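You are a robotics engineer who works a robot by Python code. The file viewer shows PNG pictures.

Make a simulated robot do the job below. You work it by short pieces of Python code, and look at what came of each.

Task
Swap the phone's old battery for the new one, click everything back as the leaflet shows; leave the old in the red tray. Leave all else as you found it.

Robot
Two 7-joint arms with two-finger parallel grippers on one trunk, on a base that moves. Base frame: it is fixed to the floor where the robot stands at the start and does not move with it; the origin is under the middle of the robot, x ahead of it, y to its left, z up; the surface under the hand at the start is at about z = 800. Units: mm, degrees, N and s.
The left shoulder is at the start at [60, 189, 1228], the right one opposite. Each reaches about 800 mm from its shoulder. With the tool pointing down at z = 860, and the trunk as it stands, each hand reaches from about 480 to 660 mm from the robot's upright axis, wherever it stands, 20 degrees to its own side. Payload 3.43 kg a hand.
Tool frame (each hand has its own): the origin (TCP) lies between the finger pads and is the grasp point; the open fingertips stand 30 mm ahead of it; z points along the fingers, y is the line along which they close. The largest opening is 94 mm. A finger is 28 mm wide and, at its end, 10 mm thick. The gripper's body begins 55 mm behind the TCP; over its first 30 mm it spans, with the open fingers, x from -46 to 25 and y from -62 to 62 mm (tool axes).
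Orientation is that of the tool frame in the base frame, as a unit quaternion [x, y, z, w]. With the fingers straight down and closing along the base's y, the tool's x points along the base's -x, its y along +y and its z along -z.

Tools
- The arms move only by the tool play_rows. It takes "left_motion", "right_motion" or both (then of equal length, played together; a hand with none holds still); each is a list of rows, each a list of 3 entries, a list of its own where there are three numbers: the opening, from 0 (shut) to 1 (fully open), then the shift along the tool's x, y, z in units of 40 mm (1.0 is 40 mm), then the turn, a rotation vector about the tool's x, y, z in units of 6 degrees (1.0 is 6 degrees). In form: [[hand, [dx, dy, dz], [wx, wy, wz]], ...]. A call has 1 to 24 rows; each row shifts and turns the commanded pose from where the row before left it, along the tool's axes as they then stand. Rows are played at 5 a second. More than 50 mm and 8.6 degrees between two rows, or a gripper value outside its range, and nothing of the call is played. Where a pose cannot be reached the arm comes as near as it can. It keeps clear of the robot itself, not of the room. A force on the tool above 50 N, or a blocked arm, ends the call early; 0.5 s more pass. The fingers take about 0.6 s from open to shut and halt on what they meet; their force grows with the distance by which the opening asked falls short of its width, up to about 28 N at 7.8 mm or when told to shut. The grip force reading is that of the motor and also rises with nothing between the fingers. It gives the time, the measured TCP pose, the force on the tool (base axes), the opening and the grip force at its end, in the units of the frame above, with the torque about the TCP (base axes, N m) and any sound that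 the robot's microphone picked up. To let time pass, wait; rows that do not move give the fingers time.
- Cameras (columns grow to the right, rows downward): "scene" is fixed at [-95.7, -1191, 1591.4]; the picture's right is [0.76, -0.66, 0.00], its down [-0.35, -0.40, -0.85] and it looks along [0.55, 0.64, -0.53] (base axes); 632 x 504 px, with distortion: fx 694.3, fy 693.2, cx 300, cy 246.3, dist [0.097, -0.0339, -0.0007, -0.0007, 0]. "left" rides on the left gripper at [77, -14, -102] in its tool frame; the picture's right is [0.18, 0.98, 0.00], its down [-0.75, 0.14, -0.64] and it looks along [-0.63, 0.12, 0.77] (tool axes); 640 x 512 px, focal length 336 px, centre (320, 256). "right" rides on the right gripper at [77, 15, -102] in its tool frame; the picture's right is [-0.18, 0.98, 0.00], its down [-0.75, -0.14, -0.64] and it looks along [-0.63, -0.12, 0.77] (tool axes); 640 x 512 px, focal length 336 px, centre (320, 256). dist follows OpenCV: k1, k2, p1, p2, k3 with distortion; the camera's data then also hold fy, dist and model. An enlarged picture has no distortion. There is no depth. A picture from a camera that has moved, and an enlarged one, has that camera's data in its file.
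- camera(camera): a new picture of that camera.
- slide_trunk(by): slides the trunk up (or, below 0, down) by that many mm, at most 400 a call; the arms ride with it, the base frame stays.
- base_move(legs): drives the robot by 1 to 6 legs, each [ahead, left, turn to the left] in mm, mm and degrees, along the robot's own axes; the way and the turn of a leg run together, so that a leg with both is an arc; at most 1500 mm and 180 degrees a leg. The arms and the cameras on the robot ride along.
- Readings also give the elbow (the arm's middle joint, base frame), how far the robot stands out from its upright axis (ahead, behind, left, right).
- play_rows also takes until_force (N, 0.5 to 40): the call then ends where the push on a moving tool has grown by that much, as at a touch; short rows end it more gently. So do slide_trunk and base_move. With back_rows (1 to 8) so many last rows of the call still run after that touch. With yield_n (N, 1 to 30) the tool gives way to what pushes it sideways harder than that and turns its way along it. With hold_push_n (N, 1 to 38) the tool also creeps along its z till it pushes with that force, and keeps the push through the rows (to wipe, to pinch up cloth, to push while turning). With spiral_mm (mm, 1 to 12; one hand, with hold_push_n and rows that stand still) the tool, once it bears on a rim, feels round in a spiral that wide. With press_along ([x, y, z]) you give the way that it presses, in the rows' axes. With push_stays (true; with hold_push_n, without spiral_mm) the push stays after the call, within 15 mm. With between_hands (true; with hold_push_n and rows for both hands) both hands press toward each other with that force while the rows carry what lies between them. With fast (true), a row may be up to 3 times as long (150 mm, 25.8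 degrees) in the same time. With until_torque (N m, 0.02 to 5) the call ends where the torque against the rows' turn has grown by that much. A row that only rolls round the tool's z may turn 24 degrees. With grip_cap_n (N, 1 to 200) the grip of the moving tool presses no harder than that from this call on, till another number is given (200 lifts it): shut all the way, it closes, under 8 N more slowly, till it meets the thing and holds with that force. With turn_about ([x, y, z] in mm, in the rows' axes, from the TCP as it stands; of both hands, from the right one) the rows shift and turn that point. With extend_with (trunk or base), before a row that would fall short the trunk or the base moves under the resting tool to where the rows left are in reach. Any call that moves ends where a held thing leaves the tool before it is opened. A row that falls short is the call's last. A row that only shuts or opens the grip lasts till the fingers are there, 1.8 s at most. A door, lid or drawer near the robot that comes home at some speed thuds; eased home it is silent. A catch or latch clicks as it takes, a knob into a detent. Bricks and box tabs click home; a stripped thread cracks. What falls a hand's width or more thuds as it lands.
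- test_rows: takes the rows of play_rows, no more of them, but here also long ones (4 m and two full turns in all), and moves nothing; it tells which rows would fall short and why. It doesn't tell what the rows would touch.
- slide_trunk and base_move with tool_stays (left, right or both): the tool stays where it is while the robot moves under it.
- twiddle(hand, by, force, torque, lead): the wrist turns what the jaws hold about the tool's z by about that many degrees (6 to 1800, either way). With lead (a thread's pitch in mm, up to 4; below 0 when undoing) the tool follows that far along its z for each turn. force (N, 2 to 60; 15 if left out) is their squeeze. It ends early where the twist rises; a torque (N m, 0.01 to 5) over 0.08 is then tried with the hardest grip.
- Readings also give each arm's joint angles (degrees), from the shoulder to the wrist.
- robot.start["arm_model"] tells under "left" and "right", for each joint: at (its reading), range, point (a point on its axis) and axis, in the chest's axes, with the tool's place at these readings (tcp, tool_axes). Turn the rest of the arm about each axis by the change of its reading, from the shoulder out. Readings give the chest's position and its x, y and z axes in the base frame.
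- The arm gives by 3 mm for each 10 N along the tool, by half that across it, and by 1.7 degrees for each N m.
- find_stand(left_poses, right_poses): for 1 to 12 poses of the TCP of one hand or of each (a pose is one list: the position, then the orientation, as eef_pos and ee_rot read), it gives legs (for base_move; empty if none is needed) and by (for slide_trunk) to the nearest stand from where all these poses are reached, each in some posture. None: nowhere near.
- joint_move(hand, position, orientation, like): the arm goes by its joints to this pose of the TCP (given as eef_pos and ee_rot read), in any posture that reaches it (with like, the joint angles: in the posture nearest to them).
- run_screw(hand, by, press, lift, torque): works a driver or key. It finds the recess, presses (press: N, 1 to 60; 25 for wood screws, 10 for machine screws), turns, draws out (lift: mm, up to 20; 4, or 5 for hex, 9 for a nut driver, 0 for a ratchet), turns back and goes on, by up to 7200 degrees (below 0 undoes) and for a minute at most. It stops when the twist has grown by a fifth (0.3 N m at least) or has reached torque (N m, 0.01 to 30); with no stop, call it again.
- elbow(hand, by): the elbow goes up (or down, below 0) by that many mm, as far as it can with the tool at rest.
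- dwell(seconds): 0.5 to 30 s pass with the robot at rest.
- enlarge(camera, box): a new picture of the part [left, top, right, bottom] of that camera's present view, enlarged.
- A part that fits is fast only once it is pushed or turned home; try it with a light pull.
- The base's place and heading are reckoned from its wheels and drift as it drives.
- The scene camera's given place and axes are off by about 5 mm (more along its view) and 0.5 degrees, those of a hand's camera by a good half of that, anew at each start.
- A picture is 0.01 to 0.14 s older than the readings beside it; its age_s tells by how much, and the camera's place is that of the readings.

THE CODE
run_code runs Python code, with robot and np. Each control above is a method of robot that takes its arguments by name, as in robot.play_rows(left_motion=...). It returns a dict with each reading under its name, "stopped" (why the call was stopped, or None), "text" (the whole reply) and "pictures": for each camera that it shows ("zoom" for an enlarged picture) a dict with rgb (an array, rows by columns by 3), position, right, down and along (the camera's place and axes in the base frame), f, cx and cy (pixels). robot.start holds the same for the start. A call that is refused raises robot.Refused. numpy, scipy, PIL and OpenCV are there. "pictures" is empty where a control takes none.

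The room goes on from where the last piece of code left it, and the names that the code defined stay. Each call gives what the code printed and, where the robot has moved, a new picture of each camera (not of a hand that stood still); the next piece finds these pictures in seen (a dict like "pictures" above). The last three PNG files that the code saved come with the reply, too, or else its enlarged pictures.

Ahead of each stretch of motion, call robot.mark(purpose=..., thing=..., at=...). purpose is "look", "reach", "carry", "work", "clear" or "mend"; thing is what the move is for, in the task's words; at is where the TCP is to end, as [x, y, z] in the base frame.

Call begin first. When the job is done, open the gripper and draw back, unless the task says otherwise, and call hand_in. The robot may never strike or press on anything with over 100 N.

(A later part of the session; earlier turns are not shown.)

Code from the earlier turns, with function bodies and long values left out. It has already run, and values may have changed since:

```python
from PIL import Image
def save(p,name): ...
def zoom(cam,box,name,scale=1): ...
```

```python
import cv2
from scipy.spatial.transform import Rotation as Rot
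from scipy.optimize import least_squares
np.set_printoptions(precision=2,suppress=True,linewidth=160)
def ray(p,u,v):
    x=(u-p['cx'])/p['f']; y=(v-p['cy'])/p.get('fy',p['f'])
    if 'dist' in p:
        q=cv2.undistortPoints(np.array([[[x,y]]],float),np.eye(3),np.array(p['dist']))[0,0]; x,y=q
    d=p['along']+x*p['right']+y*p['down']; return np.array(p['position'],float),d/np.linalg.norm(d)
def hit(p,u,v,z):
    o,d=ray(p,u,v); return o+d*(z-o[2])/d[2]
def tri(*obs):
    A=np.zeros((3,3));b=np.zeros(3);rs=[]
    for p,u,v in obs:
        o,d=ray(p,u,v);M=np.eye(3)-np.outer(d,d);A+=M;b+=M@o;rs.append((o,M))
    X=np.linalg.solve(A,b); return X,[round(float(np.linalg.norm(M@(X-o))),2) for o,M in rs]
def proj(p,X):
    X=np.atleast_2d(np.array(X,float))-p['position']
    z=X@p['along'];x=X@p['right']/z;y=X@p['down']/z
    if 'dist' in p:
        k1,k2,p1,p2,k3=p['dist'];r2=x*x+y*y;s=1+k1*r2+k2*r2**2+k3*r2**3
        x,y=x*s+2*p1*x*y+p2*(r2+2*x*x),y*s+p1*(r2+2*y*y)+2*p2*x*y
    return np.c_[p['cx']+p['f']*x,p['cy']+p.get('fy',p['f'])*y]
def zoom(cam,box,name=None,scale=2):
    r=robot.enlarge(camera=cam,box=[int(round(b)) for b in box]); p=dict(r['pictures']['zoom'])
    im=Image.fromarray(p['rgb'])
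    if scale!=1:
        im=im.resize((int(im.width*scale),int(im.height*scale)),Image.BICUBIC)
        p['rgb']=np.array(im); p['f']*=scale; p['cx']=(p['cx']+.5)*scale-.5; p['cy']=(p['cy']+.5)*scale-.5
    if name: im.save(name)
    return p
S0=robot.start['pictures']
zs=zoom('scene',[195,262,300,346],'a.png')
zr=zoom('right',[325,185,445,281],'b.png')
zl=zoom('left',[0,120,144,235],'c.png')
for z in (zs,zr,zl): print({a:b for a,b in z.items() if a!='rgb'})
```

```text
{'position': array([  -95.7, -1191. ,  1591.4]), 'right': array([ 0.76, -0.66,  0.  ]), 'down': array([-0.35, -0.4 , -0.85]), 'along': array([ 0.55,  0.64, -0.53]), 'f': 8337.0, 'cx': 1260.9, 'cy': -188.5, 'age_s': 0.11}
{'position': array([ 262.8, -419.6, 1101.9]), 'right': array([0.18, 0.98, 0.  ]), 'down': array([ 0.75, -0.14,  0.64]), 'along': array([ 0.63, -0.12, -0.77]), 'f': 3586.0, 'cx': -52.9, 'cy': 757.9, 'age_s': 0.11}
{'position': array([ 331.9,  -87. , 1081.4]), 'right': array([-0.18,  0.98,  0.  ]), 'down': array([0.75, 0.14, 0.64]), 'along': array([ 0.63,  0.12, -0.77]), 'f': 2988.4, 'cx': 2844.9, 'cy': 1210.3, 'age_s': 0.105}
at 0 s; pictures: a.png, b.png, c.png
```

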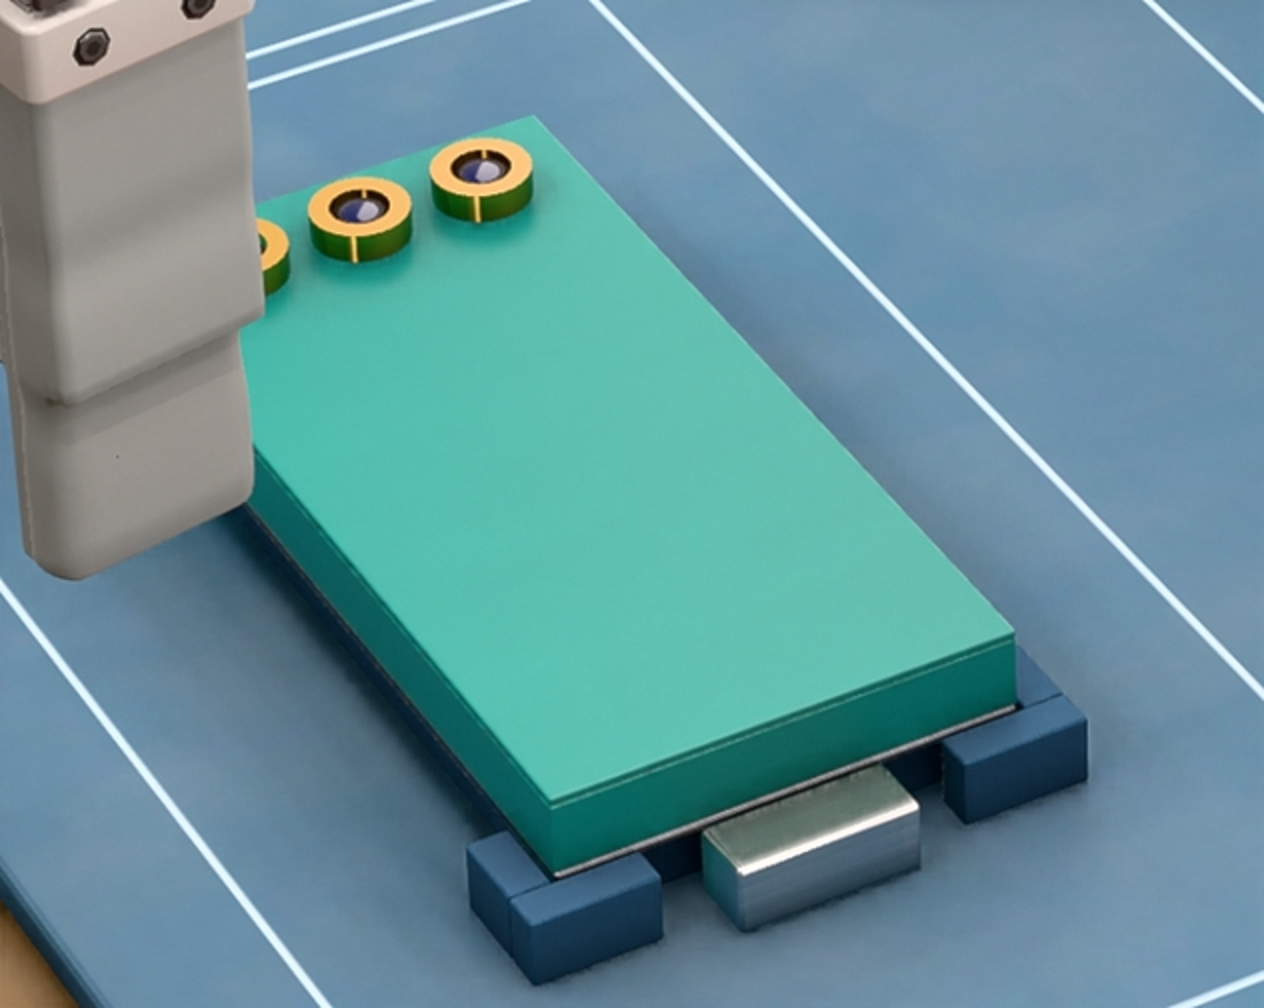

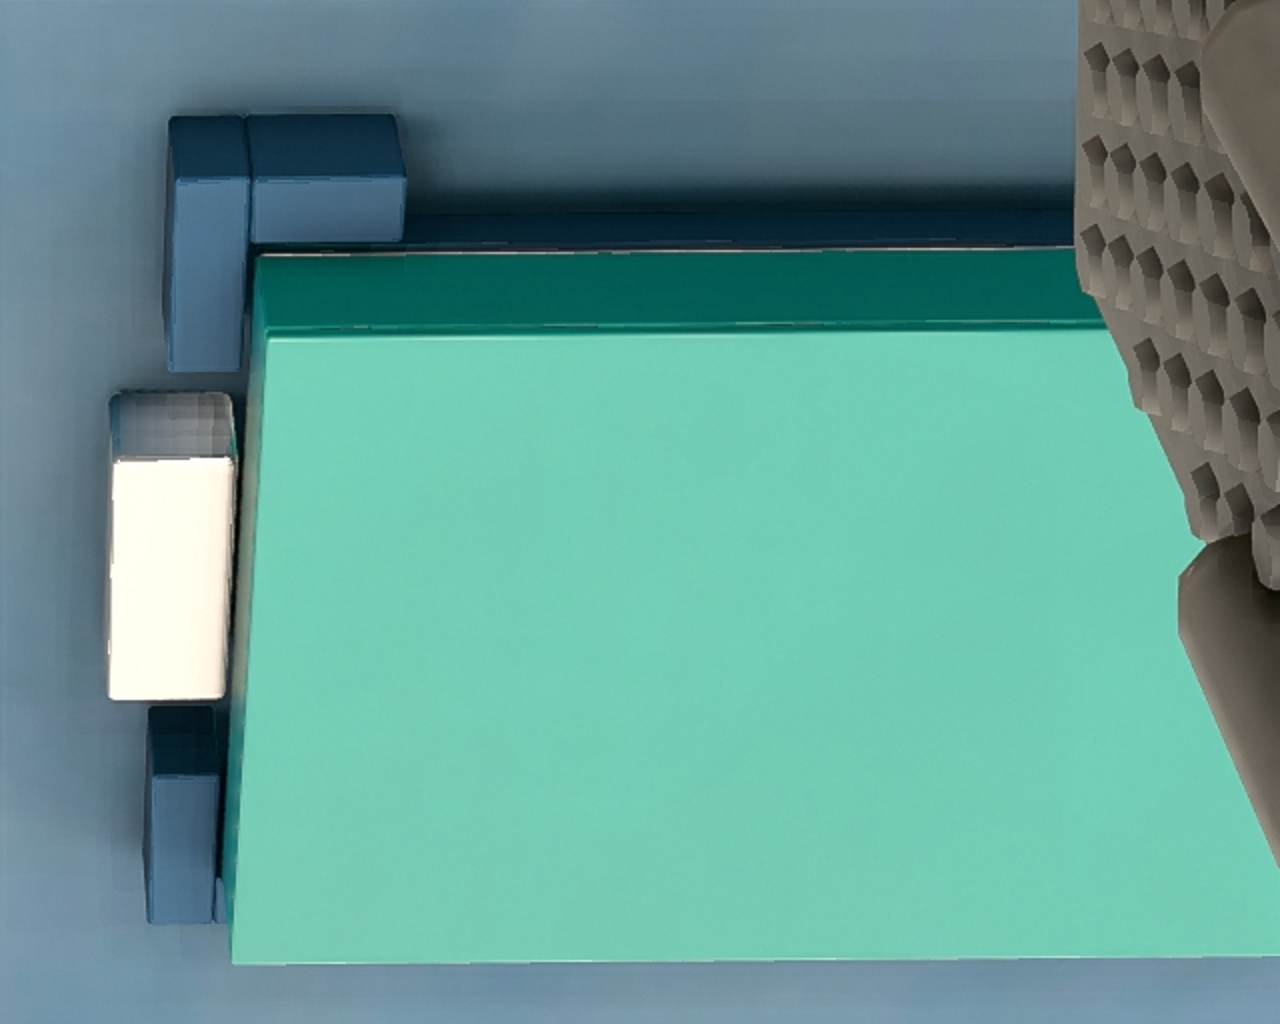

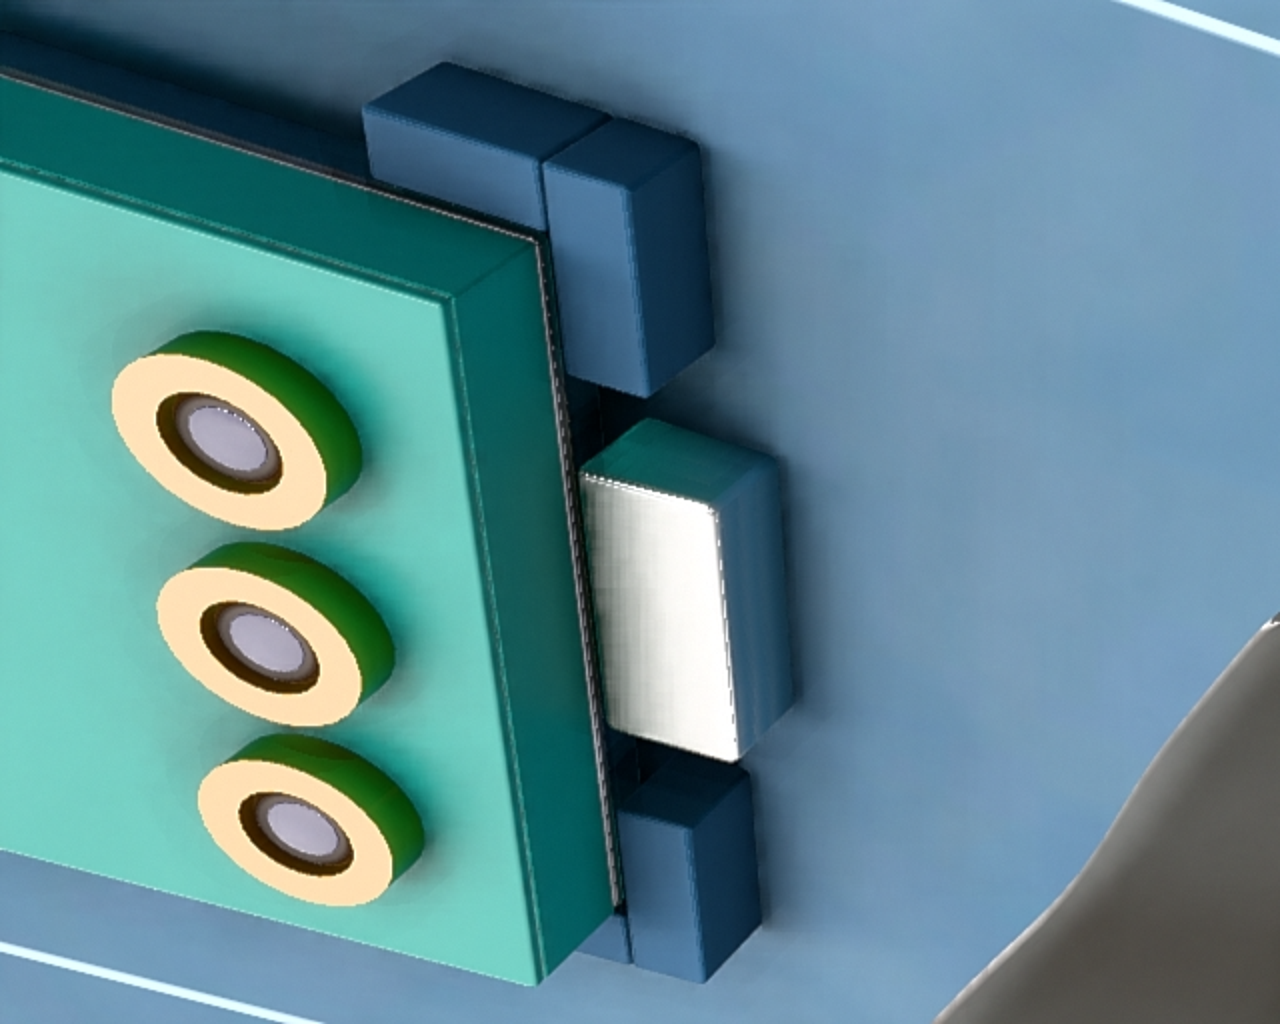

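```python
print('near right top',tri((zs,553,800),(zr,268,337)))
print('far right top',tri((zs,1015,631),(zr,232,964)))
print('far left top',tri((zs,534,115),(zl,538,986)))
print('ring far',tri((zs,481,166),(zl,295,830)))
print('ring mid',tri((zs,360,205),(zl,259,645)))
print('holder foot',tri((zs,534,984),(zr,170,116)))
print('holder top',tri((zs,532,924),(zr,175,179)))
print('cover bottom',tri((zs,556,874),(zr,260,256)))
for z in (826,828,830):
    print(z,[hit(zl,u,v,z) for u,v in [(447,300),(538,986)]],[hit(zr,u,v,z) for u,v in [(268,337),(232,964)]])
zs2=zoom('scene',[260,320,370,408],'a.png')
zr2=zoom('right',[190,200,340,320],'b.png')
zs3=zoom('scene',[290,360,420,464],'c.png')
```

```text
near right top (array([ 437.26, -423.45,  839.05]), [0.28, 0.28])
far right top (array([ 511.61, -436.49,  838.72]), [0.64, 0.64])
far left top (array([ 542.67, -279.86,  838.06]), [1.9, 1.9])
ring far (array([ 523.11, -292.49,  843.43]), [1.79, 1.79])
ring mid (array([ 502.54, -288.73,  843.42]), [1.9, 1.9])
holder foot (array([ 428.1 , -429.52,  814.25]), [0.06, 0.06])
holder top (array([ 428.23, -429.63,  825.24]), [0.15, 0.15])
cover bottom (array([ 437.32, -423.24,  825.51]), [0.12, 0.12])
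826 [array([ 477.16, -275.81,  826.  ]), array([ 555.77, -290.43,  826.  ])] [array([ 445.58, -423.62,  826.  ]), array([ 522.72, -437.34,  826.  ])]
828 [array([ 476.02, -274.33,  828.  ]), array([ 554.02, -288.83,  828.  ])] [array([ 444.25, -423.59,  828.  ]), array([ 520.84, -437.21,  828.  ])]
830 [array([ 474.88, -272.85,  830.  ]), array([ 552.27, -287.24,  830.  ])] [array([ 442.93, -423.57,  830.  ]), array([ 518.96, -437.08,  830.  ])]
at 0 s; pictures: a.png, b.png, c.png
```

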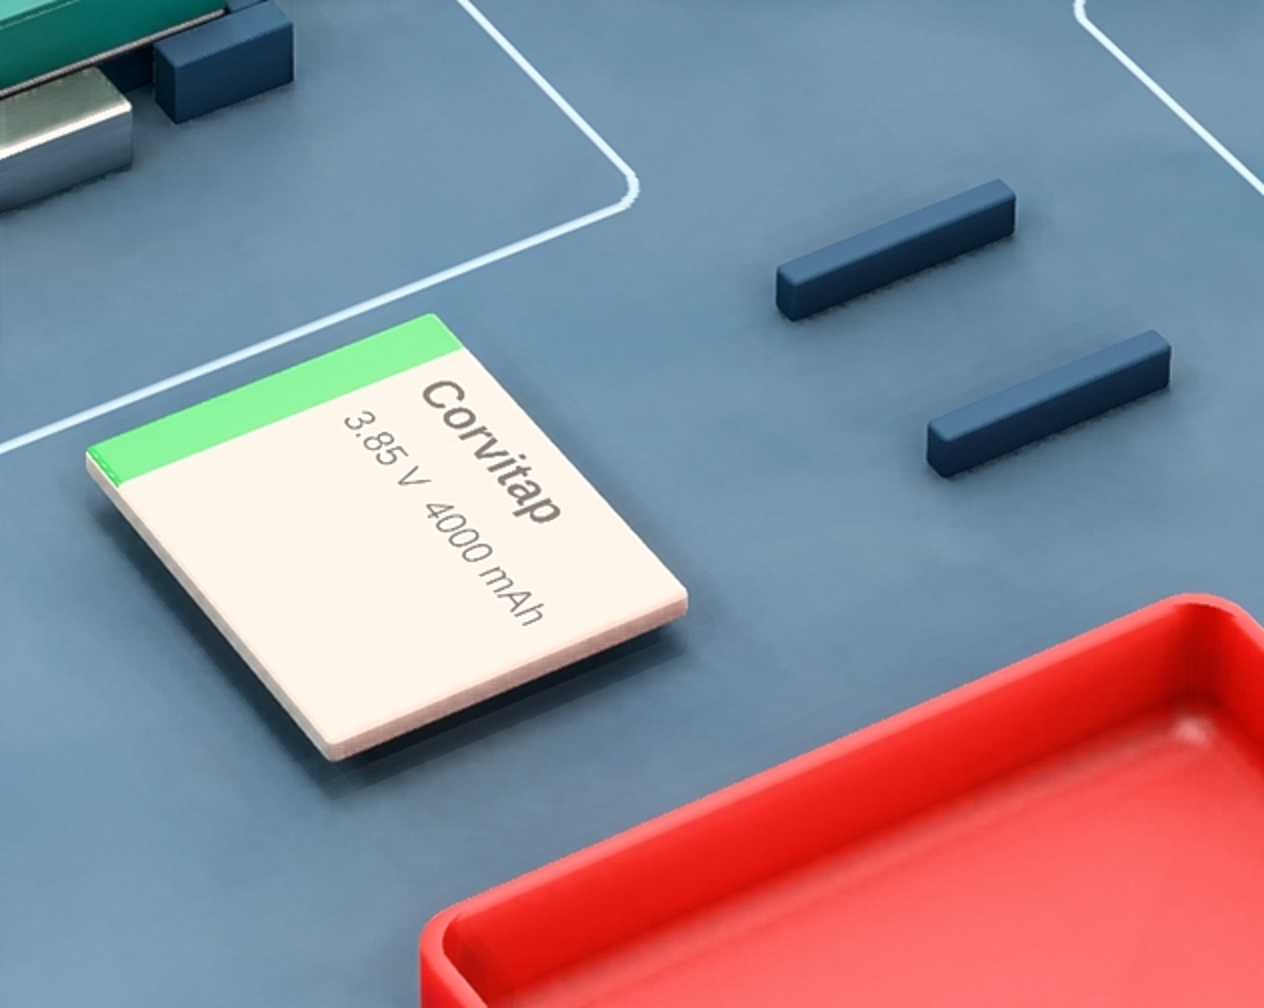

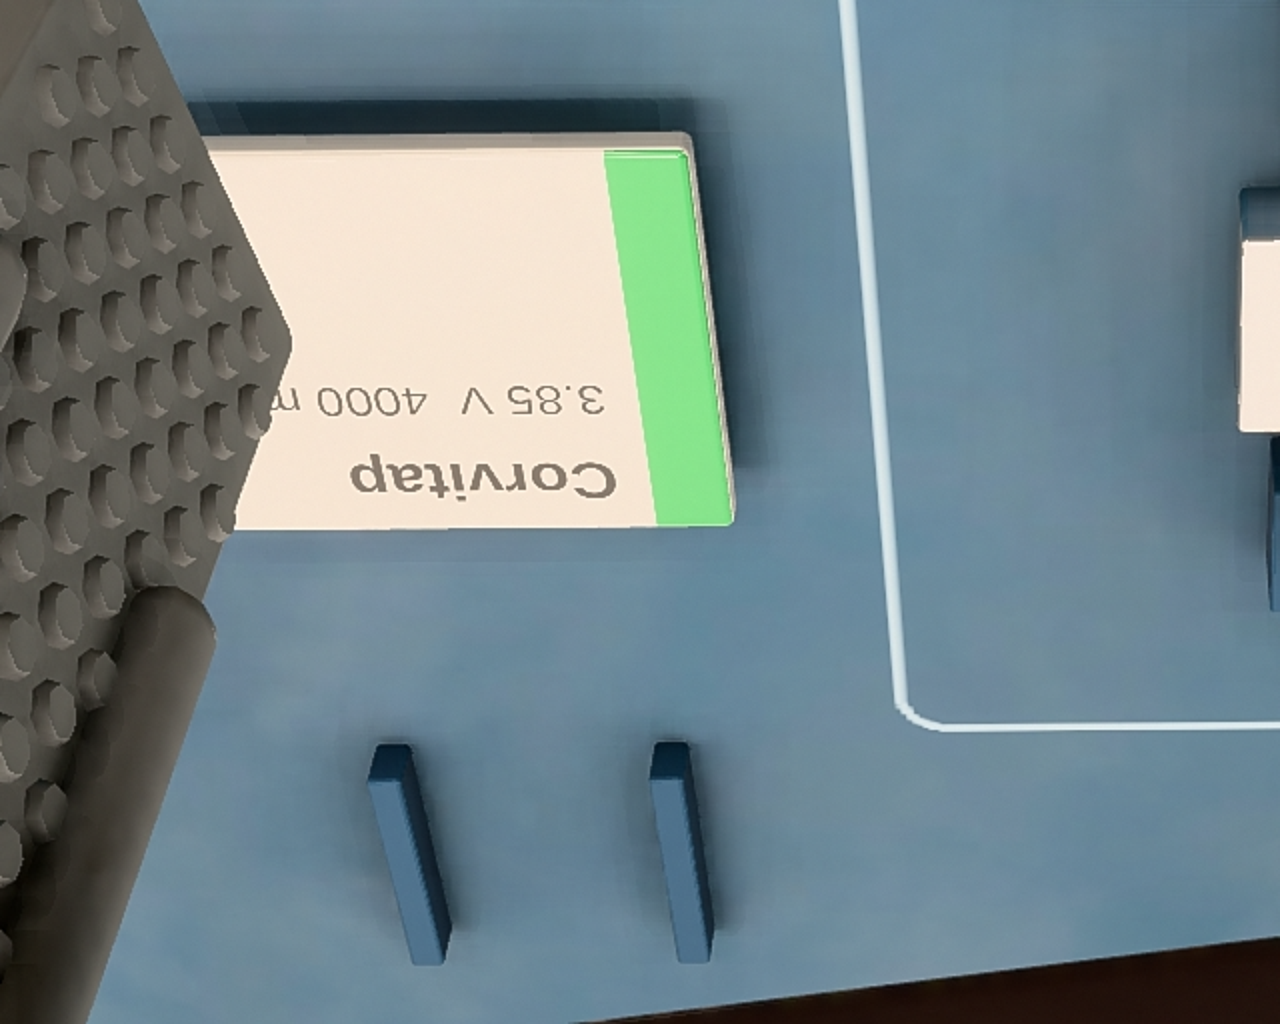

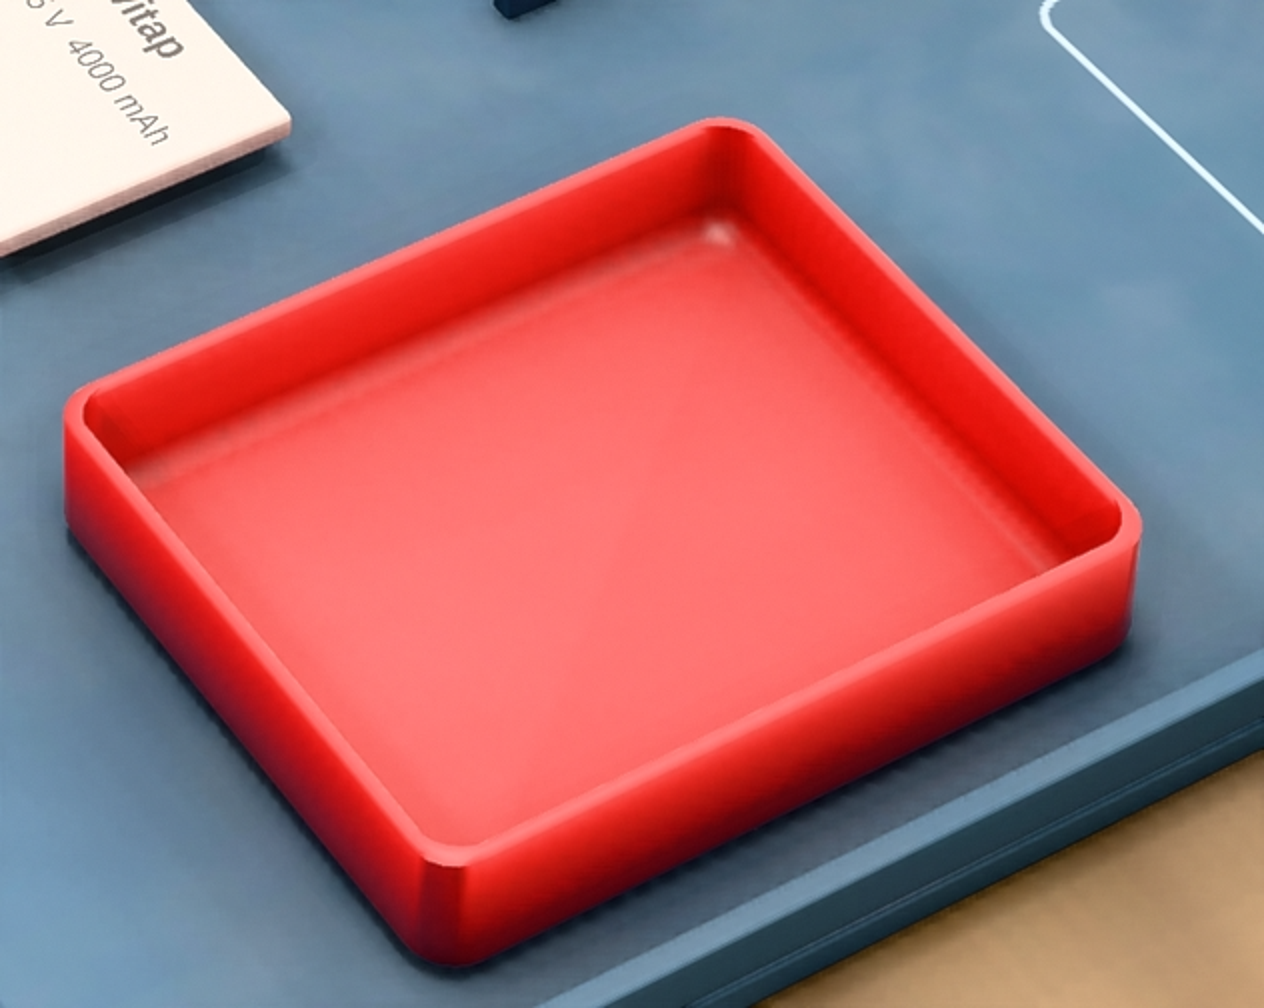

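```python
th=np.radians(-10.3); U=np.array([np.cos(th),np.sin(th),0]); V=np.array([-np.sin(th),np.cos(th),0]); Z=np.array([0,0,1.])
O=np.array([489.,-351.,0])
def W(u,v,z): return O+u*U+v*V+z*Z
def L(X): X=np.array(X,float)-O; return np.array([X@U,X@V,X@Z])
def ortho(p,z,ur,vr,s,name=None,grid=None):
    # picture: up = +u (away), left = +v
    us=np.arange(ur[1],ur[0],-1/s); vs=np.arange(vr[1],vr[0],-1/s)
    uu,vv=np.meshgrid(us,vs,indexing='ij')
    X=O+uu[...,None]*U+vv[...,None]*V+z*Z
    q=proj(p,X.reshape(-1,3)).reshape(*uu.shape,2).astype(np.float32)
    im=cv2.remap(p['rgb'],q[...,0],q[...,1],cv2.INTER_CUBIC)
    if grid:
        ov=im.copy()
        for u in np.arange(np.ceil(ur[0]/grid)*grid,ur[1],grid):
            y=int(round((ur[1]-u)*s)); cv2.line(ov,(0,y),(im.shape[1],y),(255,255,0),1); cv2.putText(im,'%g'%u,(2,y-2),0,.45,(255,0,0),1);cv2.putText(ov,'%g'%u,(2,y-2),0,.45,(255,0,0),1)
        for v in np.arange(np.ceil(vr[0]/grid)*grid,vr[1],grid):
            x=int(round((vr[1]-v)*s)); cv2.line(ov,(x,0),(x,im.shape[0]),(255,255,0),1); cv2.putText(im,'%g'%v,(x+2,12),0,.45,(255,0,0),1);cv2.putText(ov,'%g'%v,(x+2,12),0,.45,(255,0,0),1)
        im=cv2.addWeighted(im,.65,ov,.35,0)
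    if name: Image.fromarray(im).save(name)
    return im
zb=zoom('scene',[110,160,540,503])
ortho(zb,814,(-130,300),(-420,420),1.6,'a.png',50)
print('batt',L(tri((zs2,87,450),(zr2,686,152))[0]),L(tri((zs2,433,313),(zr2,733,524))[0]))
print([L(hit(zs2,u,v,825)) for u,v in [(87,450),(433,313),(688,594),(333,744)]])
print('rail',L(tri((zs2,778,268),(zr2,690,779))[0]),L(tri((zs2,1003,179),(zr2,709,962))[0]), L(tri((zs2,794,321),(zr2,654,743))[0]))
print('rail2',L(tri((zs2,928,423),(zr2,403,780))[0]),L(tri((zs2,1156,330),(zr2,443,964))[0]))
print('tray',[L(hit(zs3,u,v,834)) for u,v in [(55,405),(735,105),(1155,525),(445,880)]])
```

```text
batt [ -28.02 -157.24  824.77] [  29.29 -156.9   824.52]
[array([ -28.17, -157.49,  825.  ]), array([  29.53, -157.  ,  825.  ]), array([  29.79, -226.76,  825.  ]), array([ -27.79, -227.35,  825.  ])]
rail [  82.01 -168.25  818.51] [ 121.38 -169.13  818.95] [  81.19 -173.92  812.51]
rail2 [  81.81 -208.69  818.79] [ 121.52 -209.08  818.88]
tray [array([ -41.42, -271.31,  834.  ]), array([  88.34, -269.39,  834.  ]), array([  89.27, -378.14,  834.  ]), array([ -41.04, -380.98,  834.  ])]
at 0 s; pictures: a.png
```

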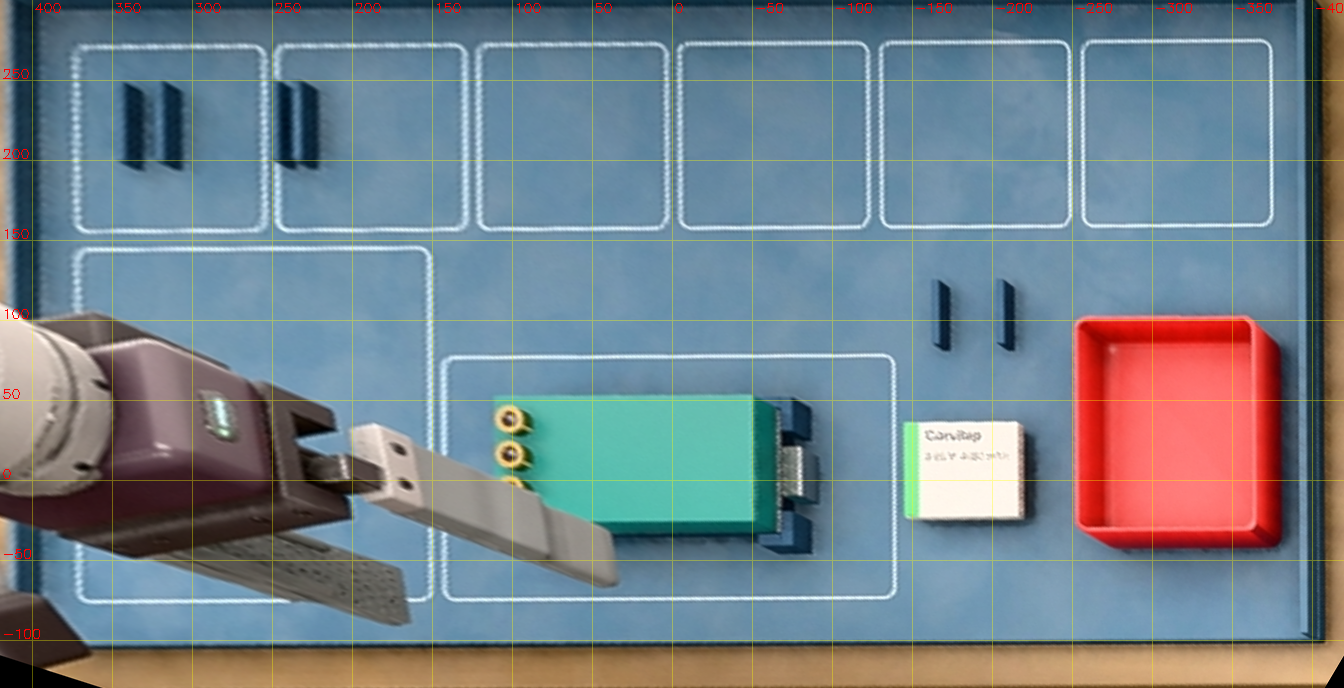

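```python
def Rz(a): return Rot.from_euler('z',a,degrees=True).as_matrix()
R0=np.diag([-1.,1,-1])
def RY(yaw): return Rz(yaw)@R0
def quat(R): return list(Rot.from_matrix(R).as_quat())
YA=-10.3
def pose(u,v,z,yaw,sh=(0,0,0)): return [float(x) for x in list(W(u,v,z)+np.array(sh))+quat(RY(yaw))]
ps=[pose(0,64,868,YA),pose(0,0,856,YA-90),pose(0,-192,848,YA-90),pose(24,-325,848,YA-90),pose(110,0,846,YA-90),pose(0,125,845,YA),pose(-70,0,846,YA-90),pose(24,-325,900,YA-90)]
r=robot.find_stand(right_poses=ps); print(r['text'])
for nm,q in [('phone',(0,0,856)),('near',(-70,0,846)),('far',(125,0,846)),('far2',(150,0,846)),('tray',(24,-325,848)),('left',(0,200,846))]:
    for sh in [(0,0,0),(0,150,0)]:
        r=robot.find_stand(right_poses=[pose(*q,YA-90,sh)]); print(nm,sh,r['text'])
f1=zoom('right',[150,170,270,266],'a.png'); f2=zoom('right',[400,135,520,231],'b.png')
```

```text
legs: [[75.0, -150.0, 0.0], [0.0, 0.0, 15.0]]
by: 0.0
phone (0, 0, 0) legs: []
by: -100.0
phone (0, 150, 0) legs: []
by: 0.0
near (0, 0, 0) legs: []
by: 0.0
near (0, 150, 0) legs: []
by: 0.0
far (0, 0, 0) legs: [[150.0, 0.0, 0.0]]
by: 0.0
far (0, 150, 0) legs: [[150.0, 0.0, 0.0]]
by: 0.0
far2 (0, 0, 0) legs: [[150.0, 0.0, 0.0]]
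by: -100.0
far2 (0, 150, 0) legs: [[150.0, 0.0, 0.0]]
by: 0.0
tray (0, 0, 0) legs: [[75.0, -150.0, 0.0]]
by: -100.0
tray (0, 150, 0) legs: [[75.0, -75.0, 0.0]]
by: 0.0
left (0, 0, 0) legs: []
by: -100.0
left (0, 150, 0) legs: [[0.0, 0.0, 15.0]]
by: -100.0
at 0 s; pictures: scene, a.png, b.png
```

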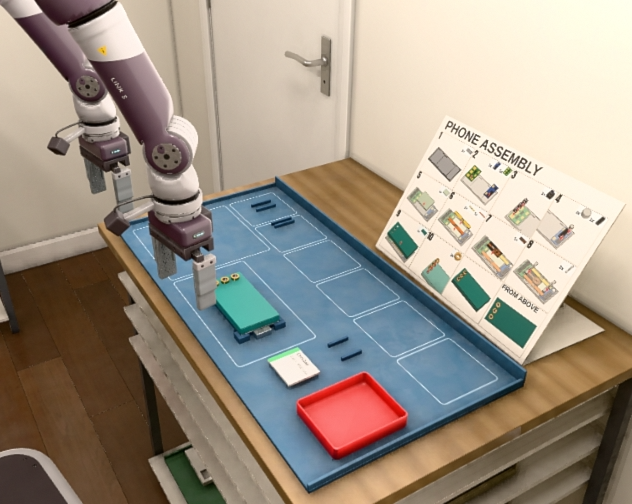

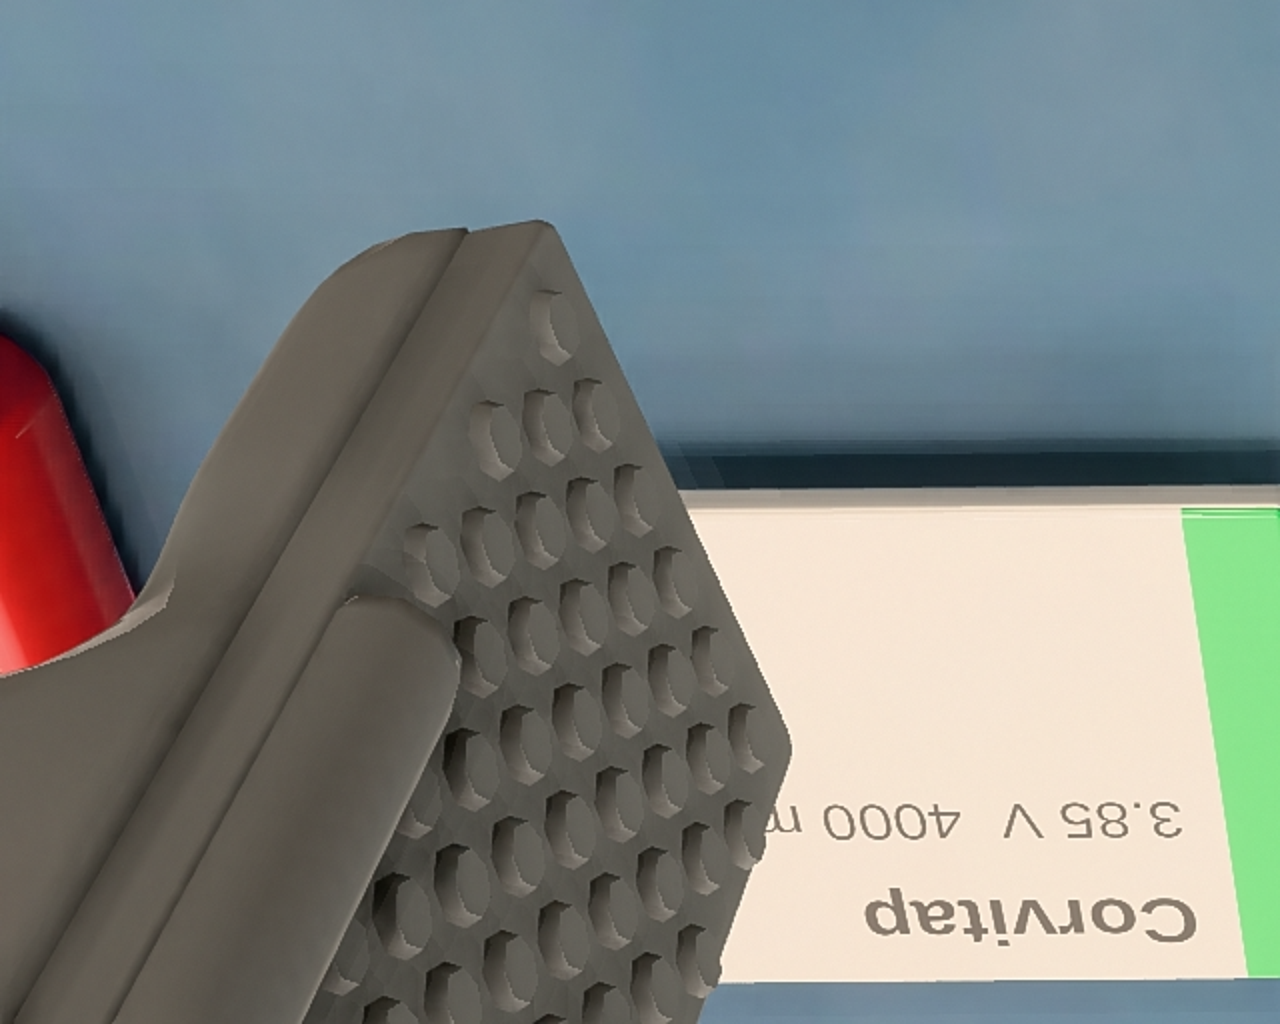

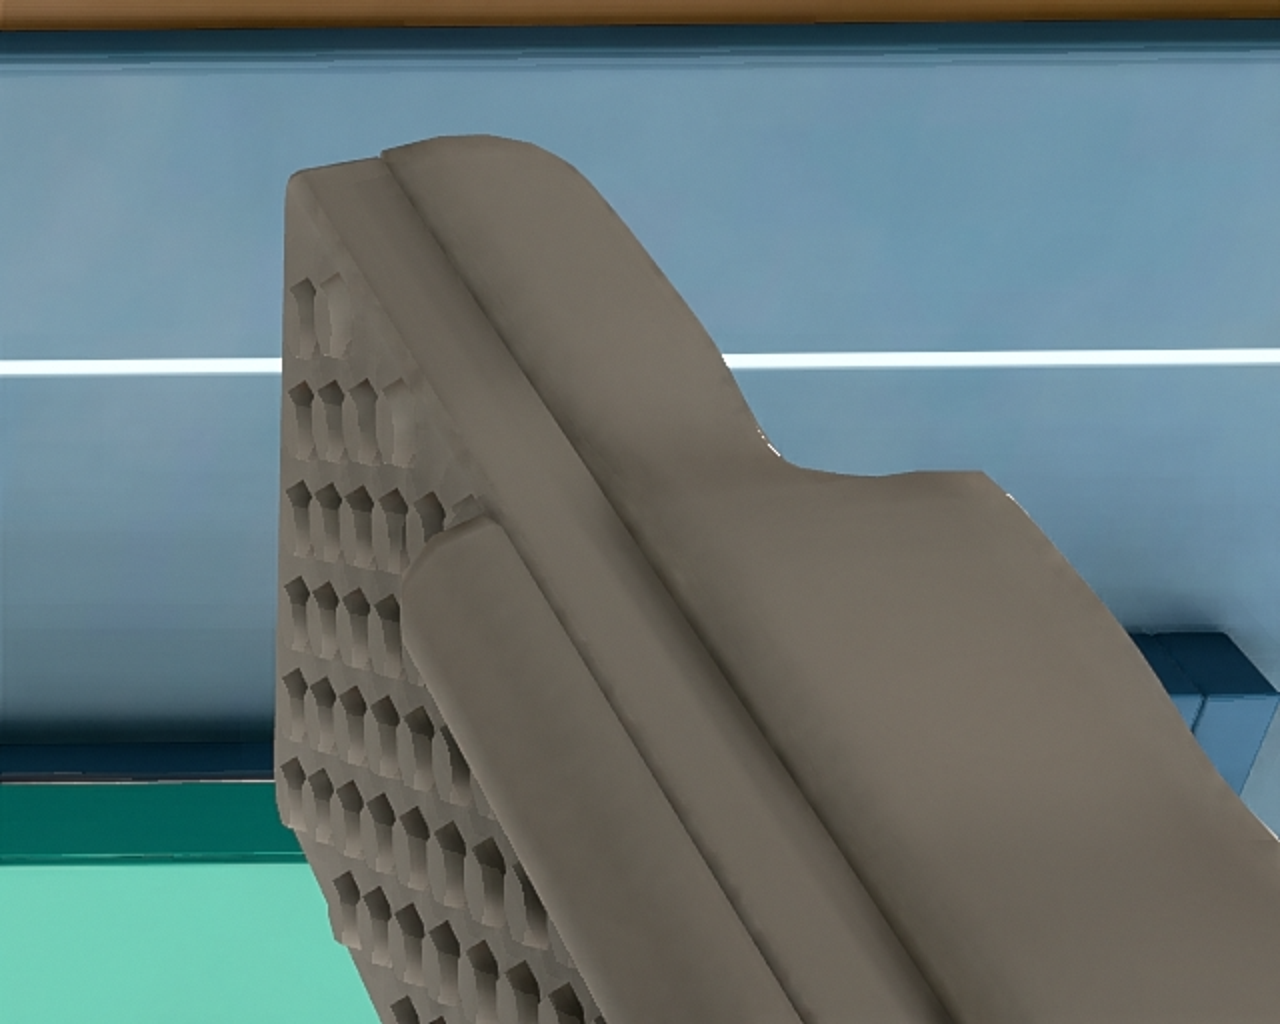

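```python
st=robot.start
def Rof(r,h='right'): return Rot.from_quat(r[h+'_ee_rot']).as_matrix()
def totool(p,r,h='right'):
    R=Rof(r,h);t=np.array(r[h+'_eef_pos']);q=dict(p)
    q['position']=R.T@(p['position']-t)
    for k in('right','down','along'): q[k]=R.T@p[k]
    return q
np.set_printoptions(precision=4)
t1=totool(f1,st);t2=totool(f2,st); print(t1['position'],t1['right'],t1['down'],t1['along']); print(st['right_ee_rot'],st['right_eef_pos'])
np.set_printoptions(precision=2)
def hity(p,u,v,y):
    o,d=ray(p,u,v); return o+d*(y-o[1])/d[1]
print(hity(t1,549,219,-47),hity(t1,793,745,-47),hity(t1,345,590,-47))
print(hity(t2,286,175,47),hity(t2,274,805,47),hity(t2,490,500,47))
am=st['arm_model']['right']
def fk(q,am=am):
    R=np.eye(3);t=np.zeros(3)
    for a,a0,p,ax in zip(q,am['at'],am['point'],am['axis']):
        ax=np.array(ax)/np.linalg.norm(ax);Ri=Rot.from_rotvec(ax*np.radians(a-a0)).as_matrix();p=np.array(p)
        t=t+R@(p-Ri@p);R=R@Ri
    return R@np.array(am['tcp'])+t,R@np.array(am['tool_axes']).T
def ik(X,R,chest,q0=None):
    lo,hi=np.array(am['range']).T
    def f(q):
        p,Rq=fk(q); return np.r_[p+chest-X,300*Rot.from_matrix(Rq@R.T).as_rotvec(),1e-3*(q-np.array(am['at']))]
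    s=least_squares(f,np.array(am['at']) if q0 is None else q0,bounds=(lo,hi)); return s.x,np.linalg.norm(s.fun[:6])
for base in [(0,0),(30,-150),(50,-170)]:
    ch=np.array([1.9+base[0],-1.6+base[1],1227.6]); print(base)
    for nm,q in [('phone',(0,0,856)),('near',(-70,0,846)),('far',(110,0,846)),('tray',(10,-320,848)),('left',(0,200,846)),('batt',(0,-192,846))]:
        j,e=ik(W(*q),RY(YA-90),ch); print('  ',nm,j.round(0),round(e,1))
```

```text
[  76.2327   13.9526 -102.3199] [-0.1819  0.9833  0.0004] [-0.7533 -0.1391 -0.6428] [-0.6321 -0.1172  0.766 ]
[0.001, 1.0, 0.001, -0.001] [338.8, -433.5, 999.4]
[ 17.49 -47.    22.01] [ -8.7 -47.   22.1] [ 17.51 -47.    -3.23]
[13.11 47.   31.61] [-15.87  47.    31.53] [13.59 47.    4.18]
(0, 0)
   phone [21. 67. 12. 75.  0. 26. 79.] 0.0
   near [23. 59. 20. 89.  0. 12. 77.] 0.0
   far [ 19. 100. -12.  37.   0.  55.  82.] 6.1
   tray [ 51. 102. -12.  31.  -0.  55.  49.] 39.1
   left [ -4.  70.  11.  72.   0.  27. 104.] 0.0
   batt [42. 84.  1. 52.  0. 43. 59.] 0.0
(30, -150)
   phone [ 2. 58. 19. 88.  0. 15. 98.] 0.0
   near [ -0.  57.  19. 104.  71.   0.  30.] 0.0
   far [ 4. 78.  5. 60.  0. 37. 97.] 0.0
   tray [43. 72.  9. 68.  0. 31. 57.] 0.0
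   left [-23.  71.  10.  71.   0.  29. 123.] 0.0
   batt [29. 62. 17. 83.  0. 17. 71.] 0.0
(50, -170)
   phone [ -1.  56.  21.  92.   0.  11. 101.] 0.0
   near [-4. 46. 38. 96. 73.  0. 31.] 0.0
   far [ 1. 74.  8. 66.  0. 32. 99.] 0.0
   tray [43. 67. 13. 75.  0. 25. 57.] 0.0
   left [-26.  69.  11.  73.   0.  27. 126.] 0.0
   batt [28. 59. 21. 89.  0. 12. 72.] 0.0
at 0 s; pictures: none, as the robot has not moved
```

```python
robot.mark(purpose='reach',thing='phone',at=[338.8,-433.5,999.4])
r=robot.base_move(legs=[[10,-130,0]],tool_stays='both'); print(r['text'])
```

```text
t: 3.4
left_eef_pos: [407.3, -72.7, 979.7]
left_ee_rot: [-0.002, 1.0, 0.001, 0.0]
left_contact_force: [0.7, 0.6, 0.1]
left_ft_torque: [0.0, 0.01, 0.01]
left_finger_gap: 94.2
left_gripper_force: 0.0
left_joint angles: [-21.1, 30.8, 25.2, 103.2, -0.1, 20.9, 21.3]
left_elbow: [285.8, -27.4, 1426.6]
right_eef_pos: [340.3, -433.6, 1000.6]
right_ee_rot: [-0.002, 1.0, 0.001, -0.001]
right_contact_force: [0.3, -0.1, 0.7]
right_ft_torque: [0.03, 0.03, 0.0]
right_finger_gap: 94.0
right_gripper_force: 0.1
right_joint angles: [22.9, 21.6, 24.0, 121.3, 0.2, 13.2, -23.1]
right_elbow: [250.4, -396.7, 1463.4]
trunk travel left (down, up): [-800.0, 190.0]
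robot x, y, heading: [9.0, -134.6, 0.2]
stands out: [450.0, 230.0, 273.0, 365.0]
chest position: [11.1, -133.5, 1228.4]
chest axes: [[1.0, 0.0034, -0.0017], [-0.0034, 1.0, 0.0009], [0.0017, -0.0009, 1.0]]
at 3 s; pictures: scene
```

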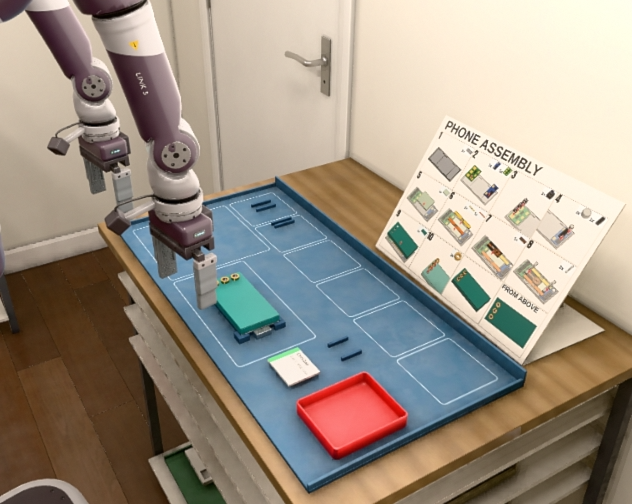

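```python
last=r
CT=totool(f1,st)  # nominal camera in tool frame (refined below)
c=robot.camera(camera='right'); print(c.keys(), c['text'])
pc=c['pictures']['right']; print({a:b for a,b in pc.items() if a!='rgb'})
def nowcam(cam='right'): return robot.camera(camera=cam)['pictures'][cam]
def snap(pts,name=None,cam='right',scale=2,margin=6,pc=None):
    pc=pc or nowcam(cam); q=proj(pc,np.array(pts)); H,Wd=pc['rgb'].shape[:2]
    lo=q.min(0)-margin;hi=q.max(0)+margin;cc=(lo+hi)/2;w=max(hi[0]-lo[0],(hi[1]-lo[1])*Wd/H,Wd/8);w=min(w,Wd);h=w*H/Wd
    x0=np.clip(cc[0]-w/2,0,Wd-w);y0=np.clip(cc[1]-h/2,0,H-h)
    return zoom(cam,[x0,y0,x0+w,y0+h],name,scale)
def box(u0,u1,v0,v1,z0,z1=None): return [W(u,v,z) for u in(u0,u1) for v in(v0,v1) for z in (z0,z1 or z0)]
VIEWS={}
def store(key,regs,cam='right',scale=2):
    pc=nowcam(cam); VIEWS[key]=dict(r=last,full=pc,z=[snap(b,None,cam,scale,pc=pc) for b in regs]); return VIEWS[key]['z']
zz=store('p0',[box(-50,50,-95,-20,814,840),box(-50,50,-30,50,814,840),box(-32,32,-230,-150,814,826),box(75,125,-215,-160,812,820)])
Image.fromarray(zz[0]['rgb']).save('a.png')
print(L(hit(zz[0],0,0,839)))
ls=nowcam('left'); zl1=zoom('left',[0,120,144,235],'b.png')
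```

```text
dict_keys(['stopped', 'text', 'taken', 'pictures']) taken
{'position': array([ 262.6, -419.6, 1102.5]), 'right': array([0.18, 0.98, 0.  ]), 'down': array([ 0.76, -0.14,  0.64]), 'along': array([ 0.63, -0.11, -0.77]), 'f': 336.2, 'cx': 320.0, 'cy': 256.0, 'age_s': 0.112}
[ -69.77 -117.77  839.  ]
at 3 s; pictures: a.png, b.png
```

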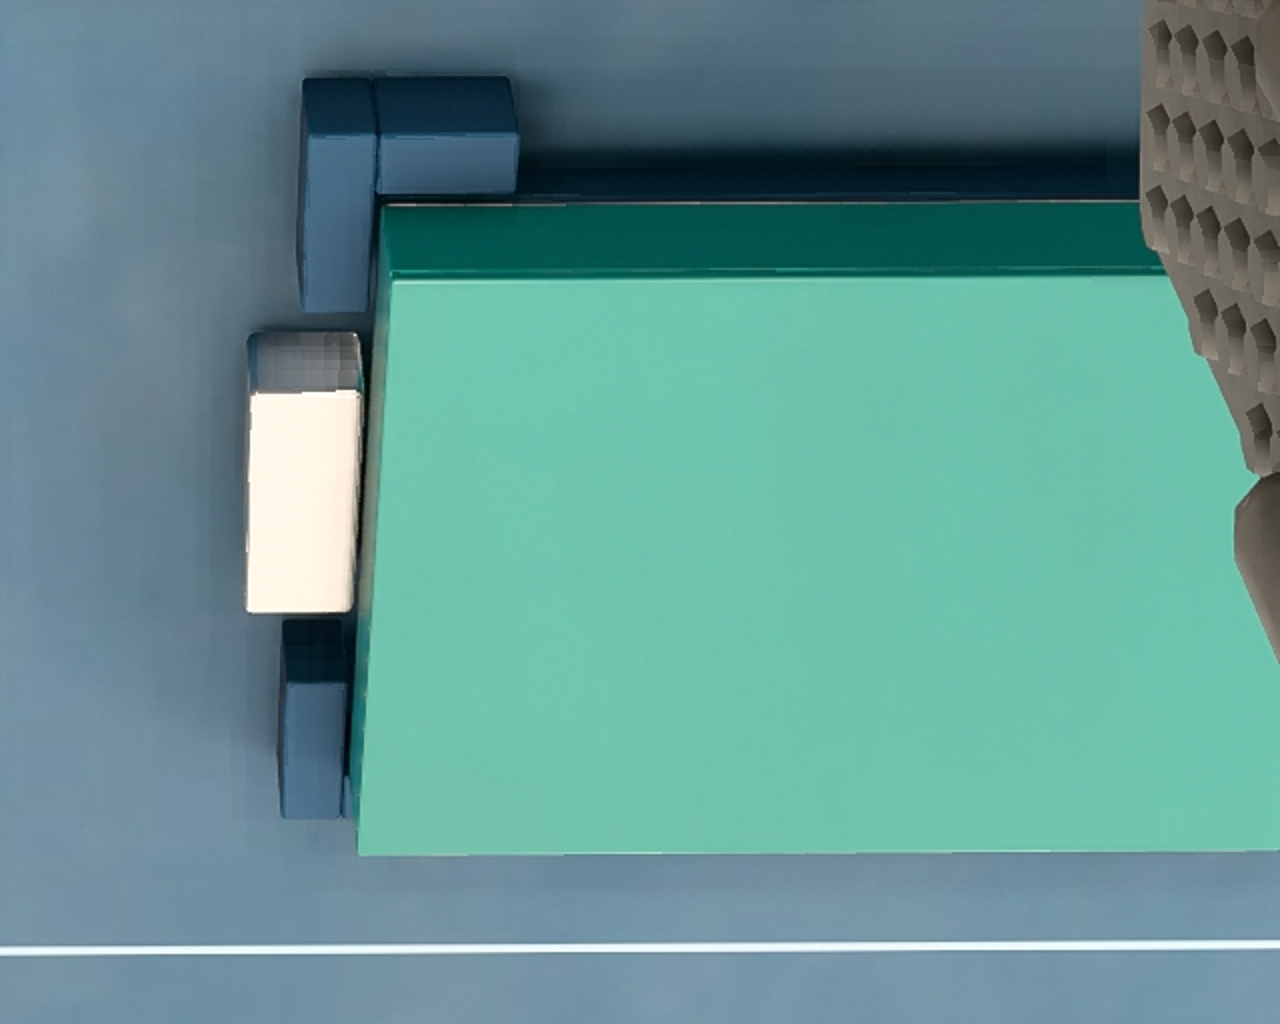

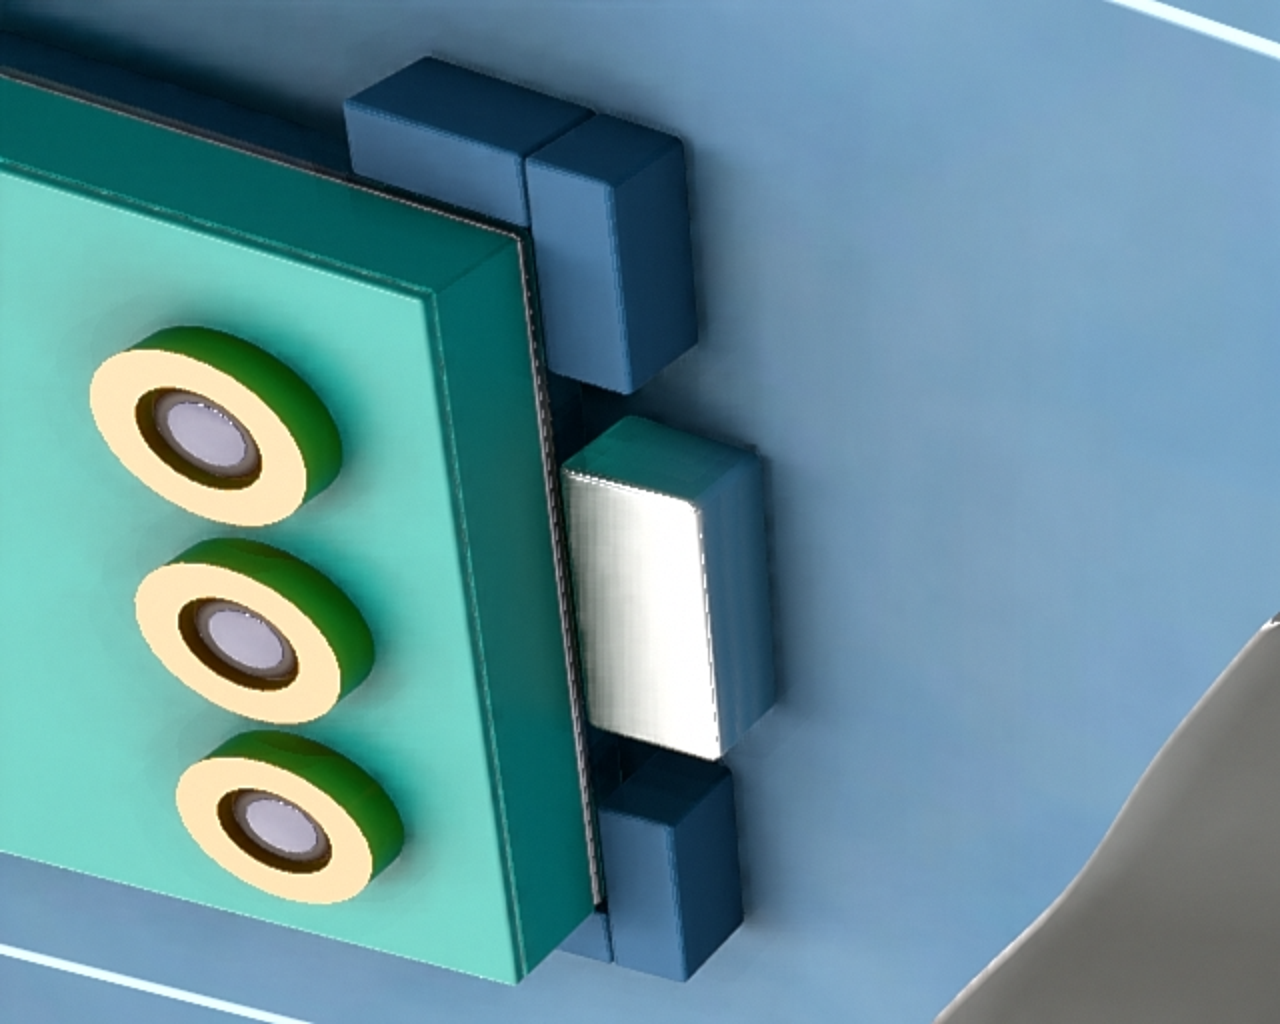

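```python
np.set_printoptions(precision=4)
for nm,p,rr,h in [('r0',S0['right'],st,'right'),('r1',pc,last,'right'),('l0',S0['left'],st,'left'),('l1',ls,last,'left')]:
    t=totool(p,rr,h); print(nm,t['position'],t['right'],t['down'],t['along'])
print(pc['position'],nowcam()['position'],zz[0]['position'],pc['along'],nowcam()['along'])
np.set_printoptions(precision=2)
```

```text
r0 [  76.2327   13.9526 -102.3199] [-0.1819  0.9833  0.0004] [-0.7533 -0.1391 -0.6428] [-0.6321 -0.1172  0.766 ]
r1 [  77.8466   14.5147 -101.7159] [-0.1841  0.9829  0.0012] [-0.7548 -0.1406 -0.6408] [-0.6297 -0.1189  0.7678]
l0 [  76.1023  -14.3954 -101.1064] [0.1839 0.9829 0.0029] [-0.753   0.1429 -0.6423] [-0.6318  0.1159  0.7664]
l1 [  77.1606  -14.8898 -100.8303] [ 0.1837  0.983  -0.0003] [-0.754   0.1407 -0.6417] [-0.6307  0.1181  0.767 ]
[ 262.6 -419.6 1102.5] [ 262.6 -419.6 1102.5] [ 262.6 -419.6 1102.5] [ 0.6286 -0.1148 -0.7693] [ 0.6286 -0.1148 -0.7693]
at 3 s; pictures: none, as the robot has not moved
```

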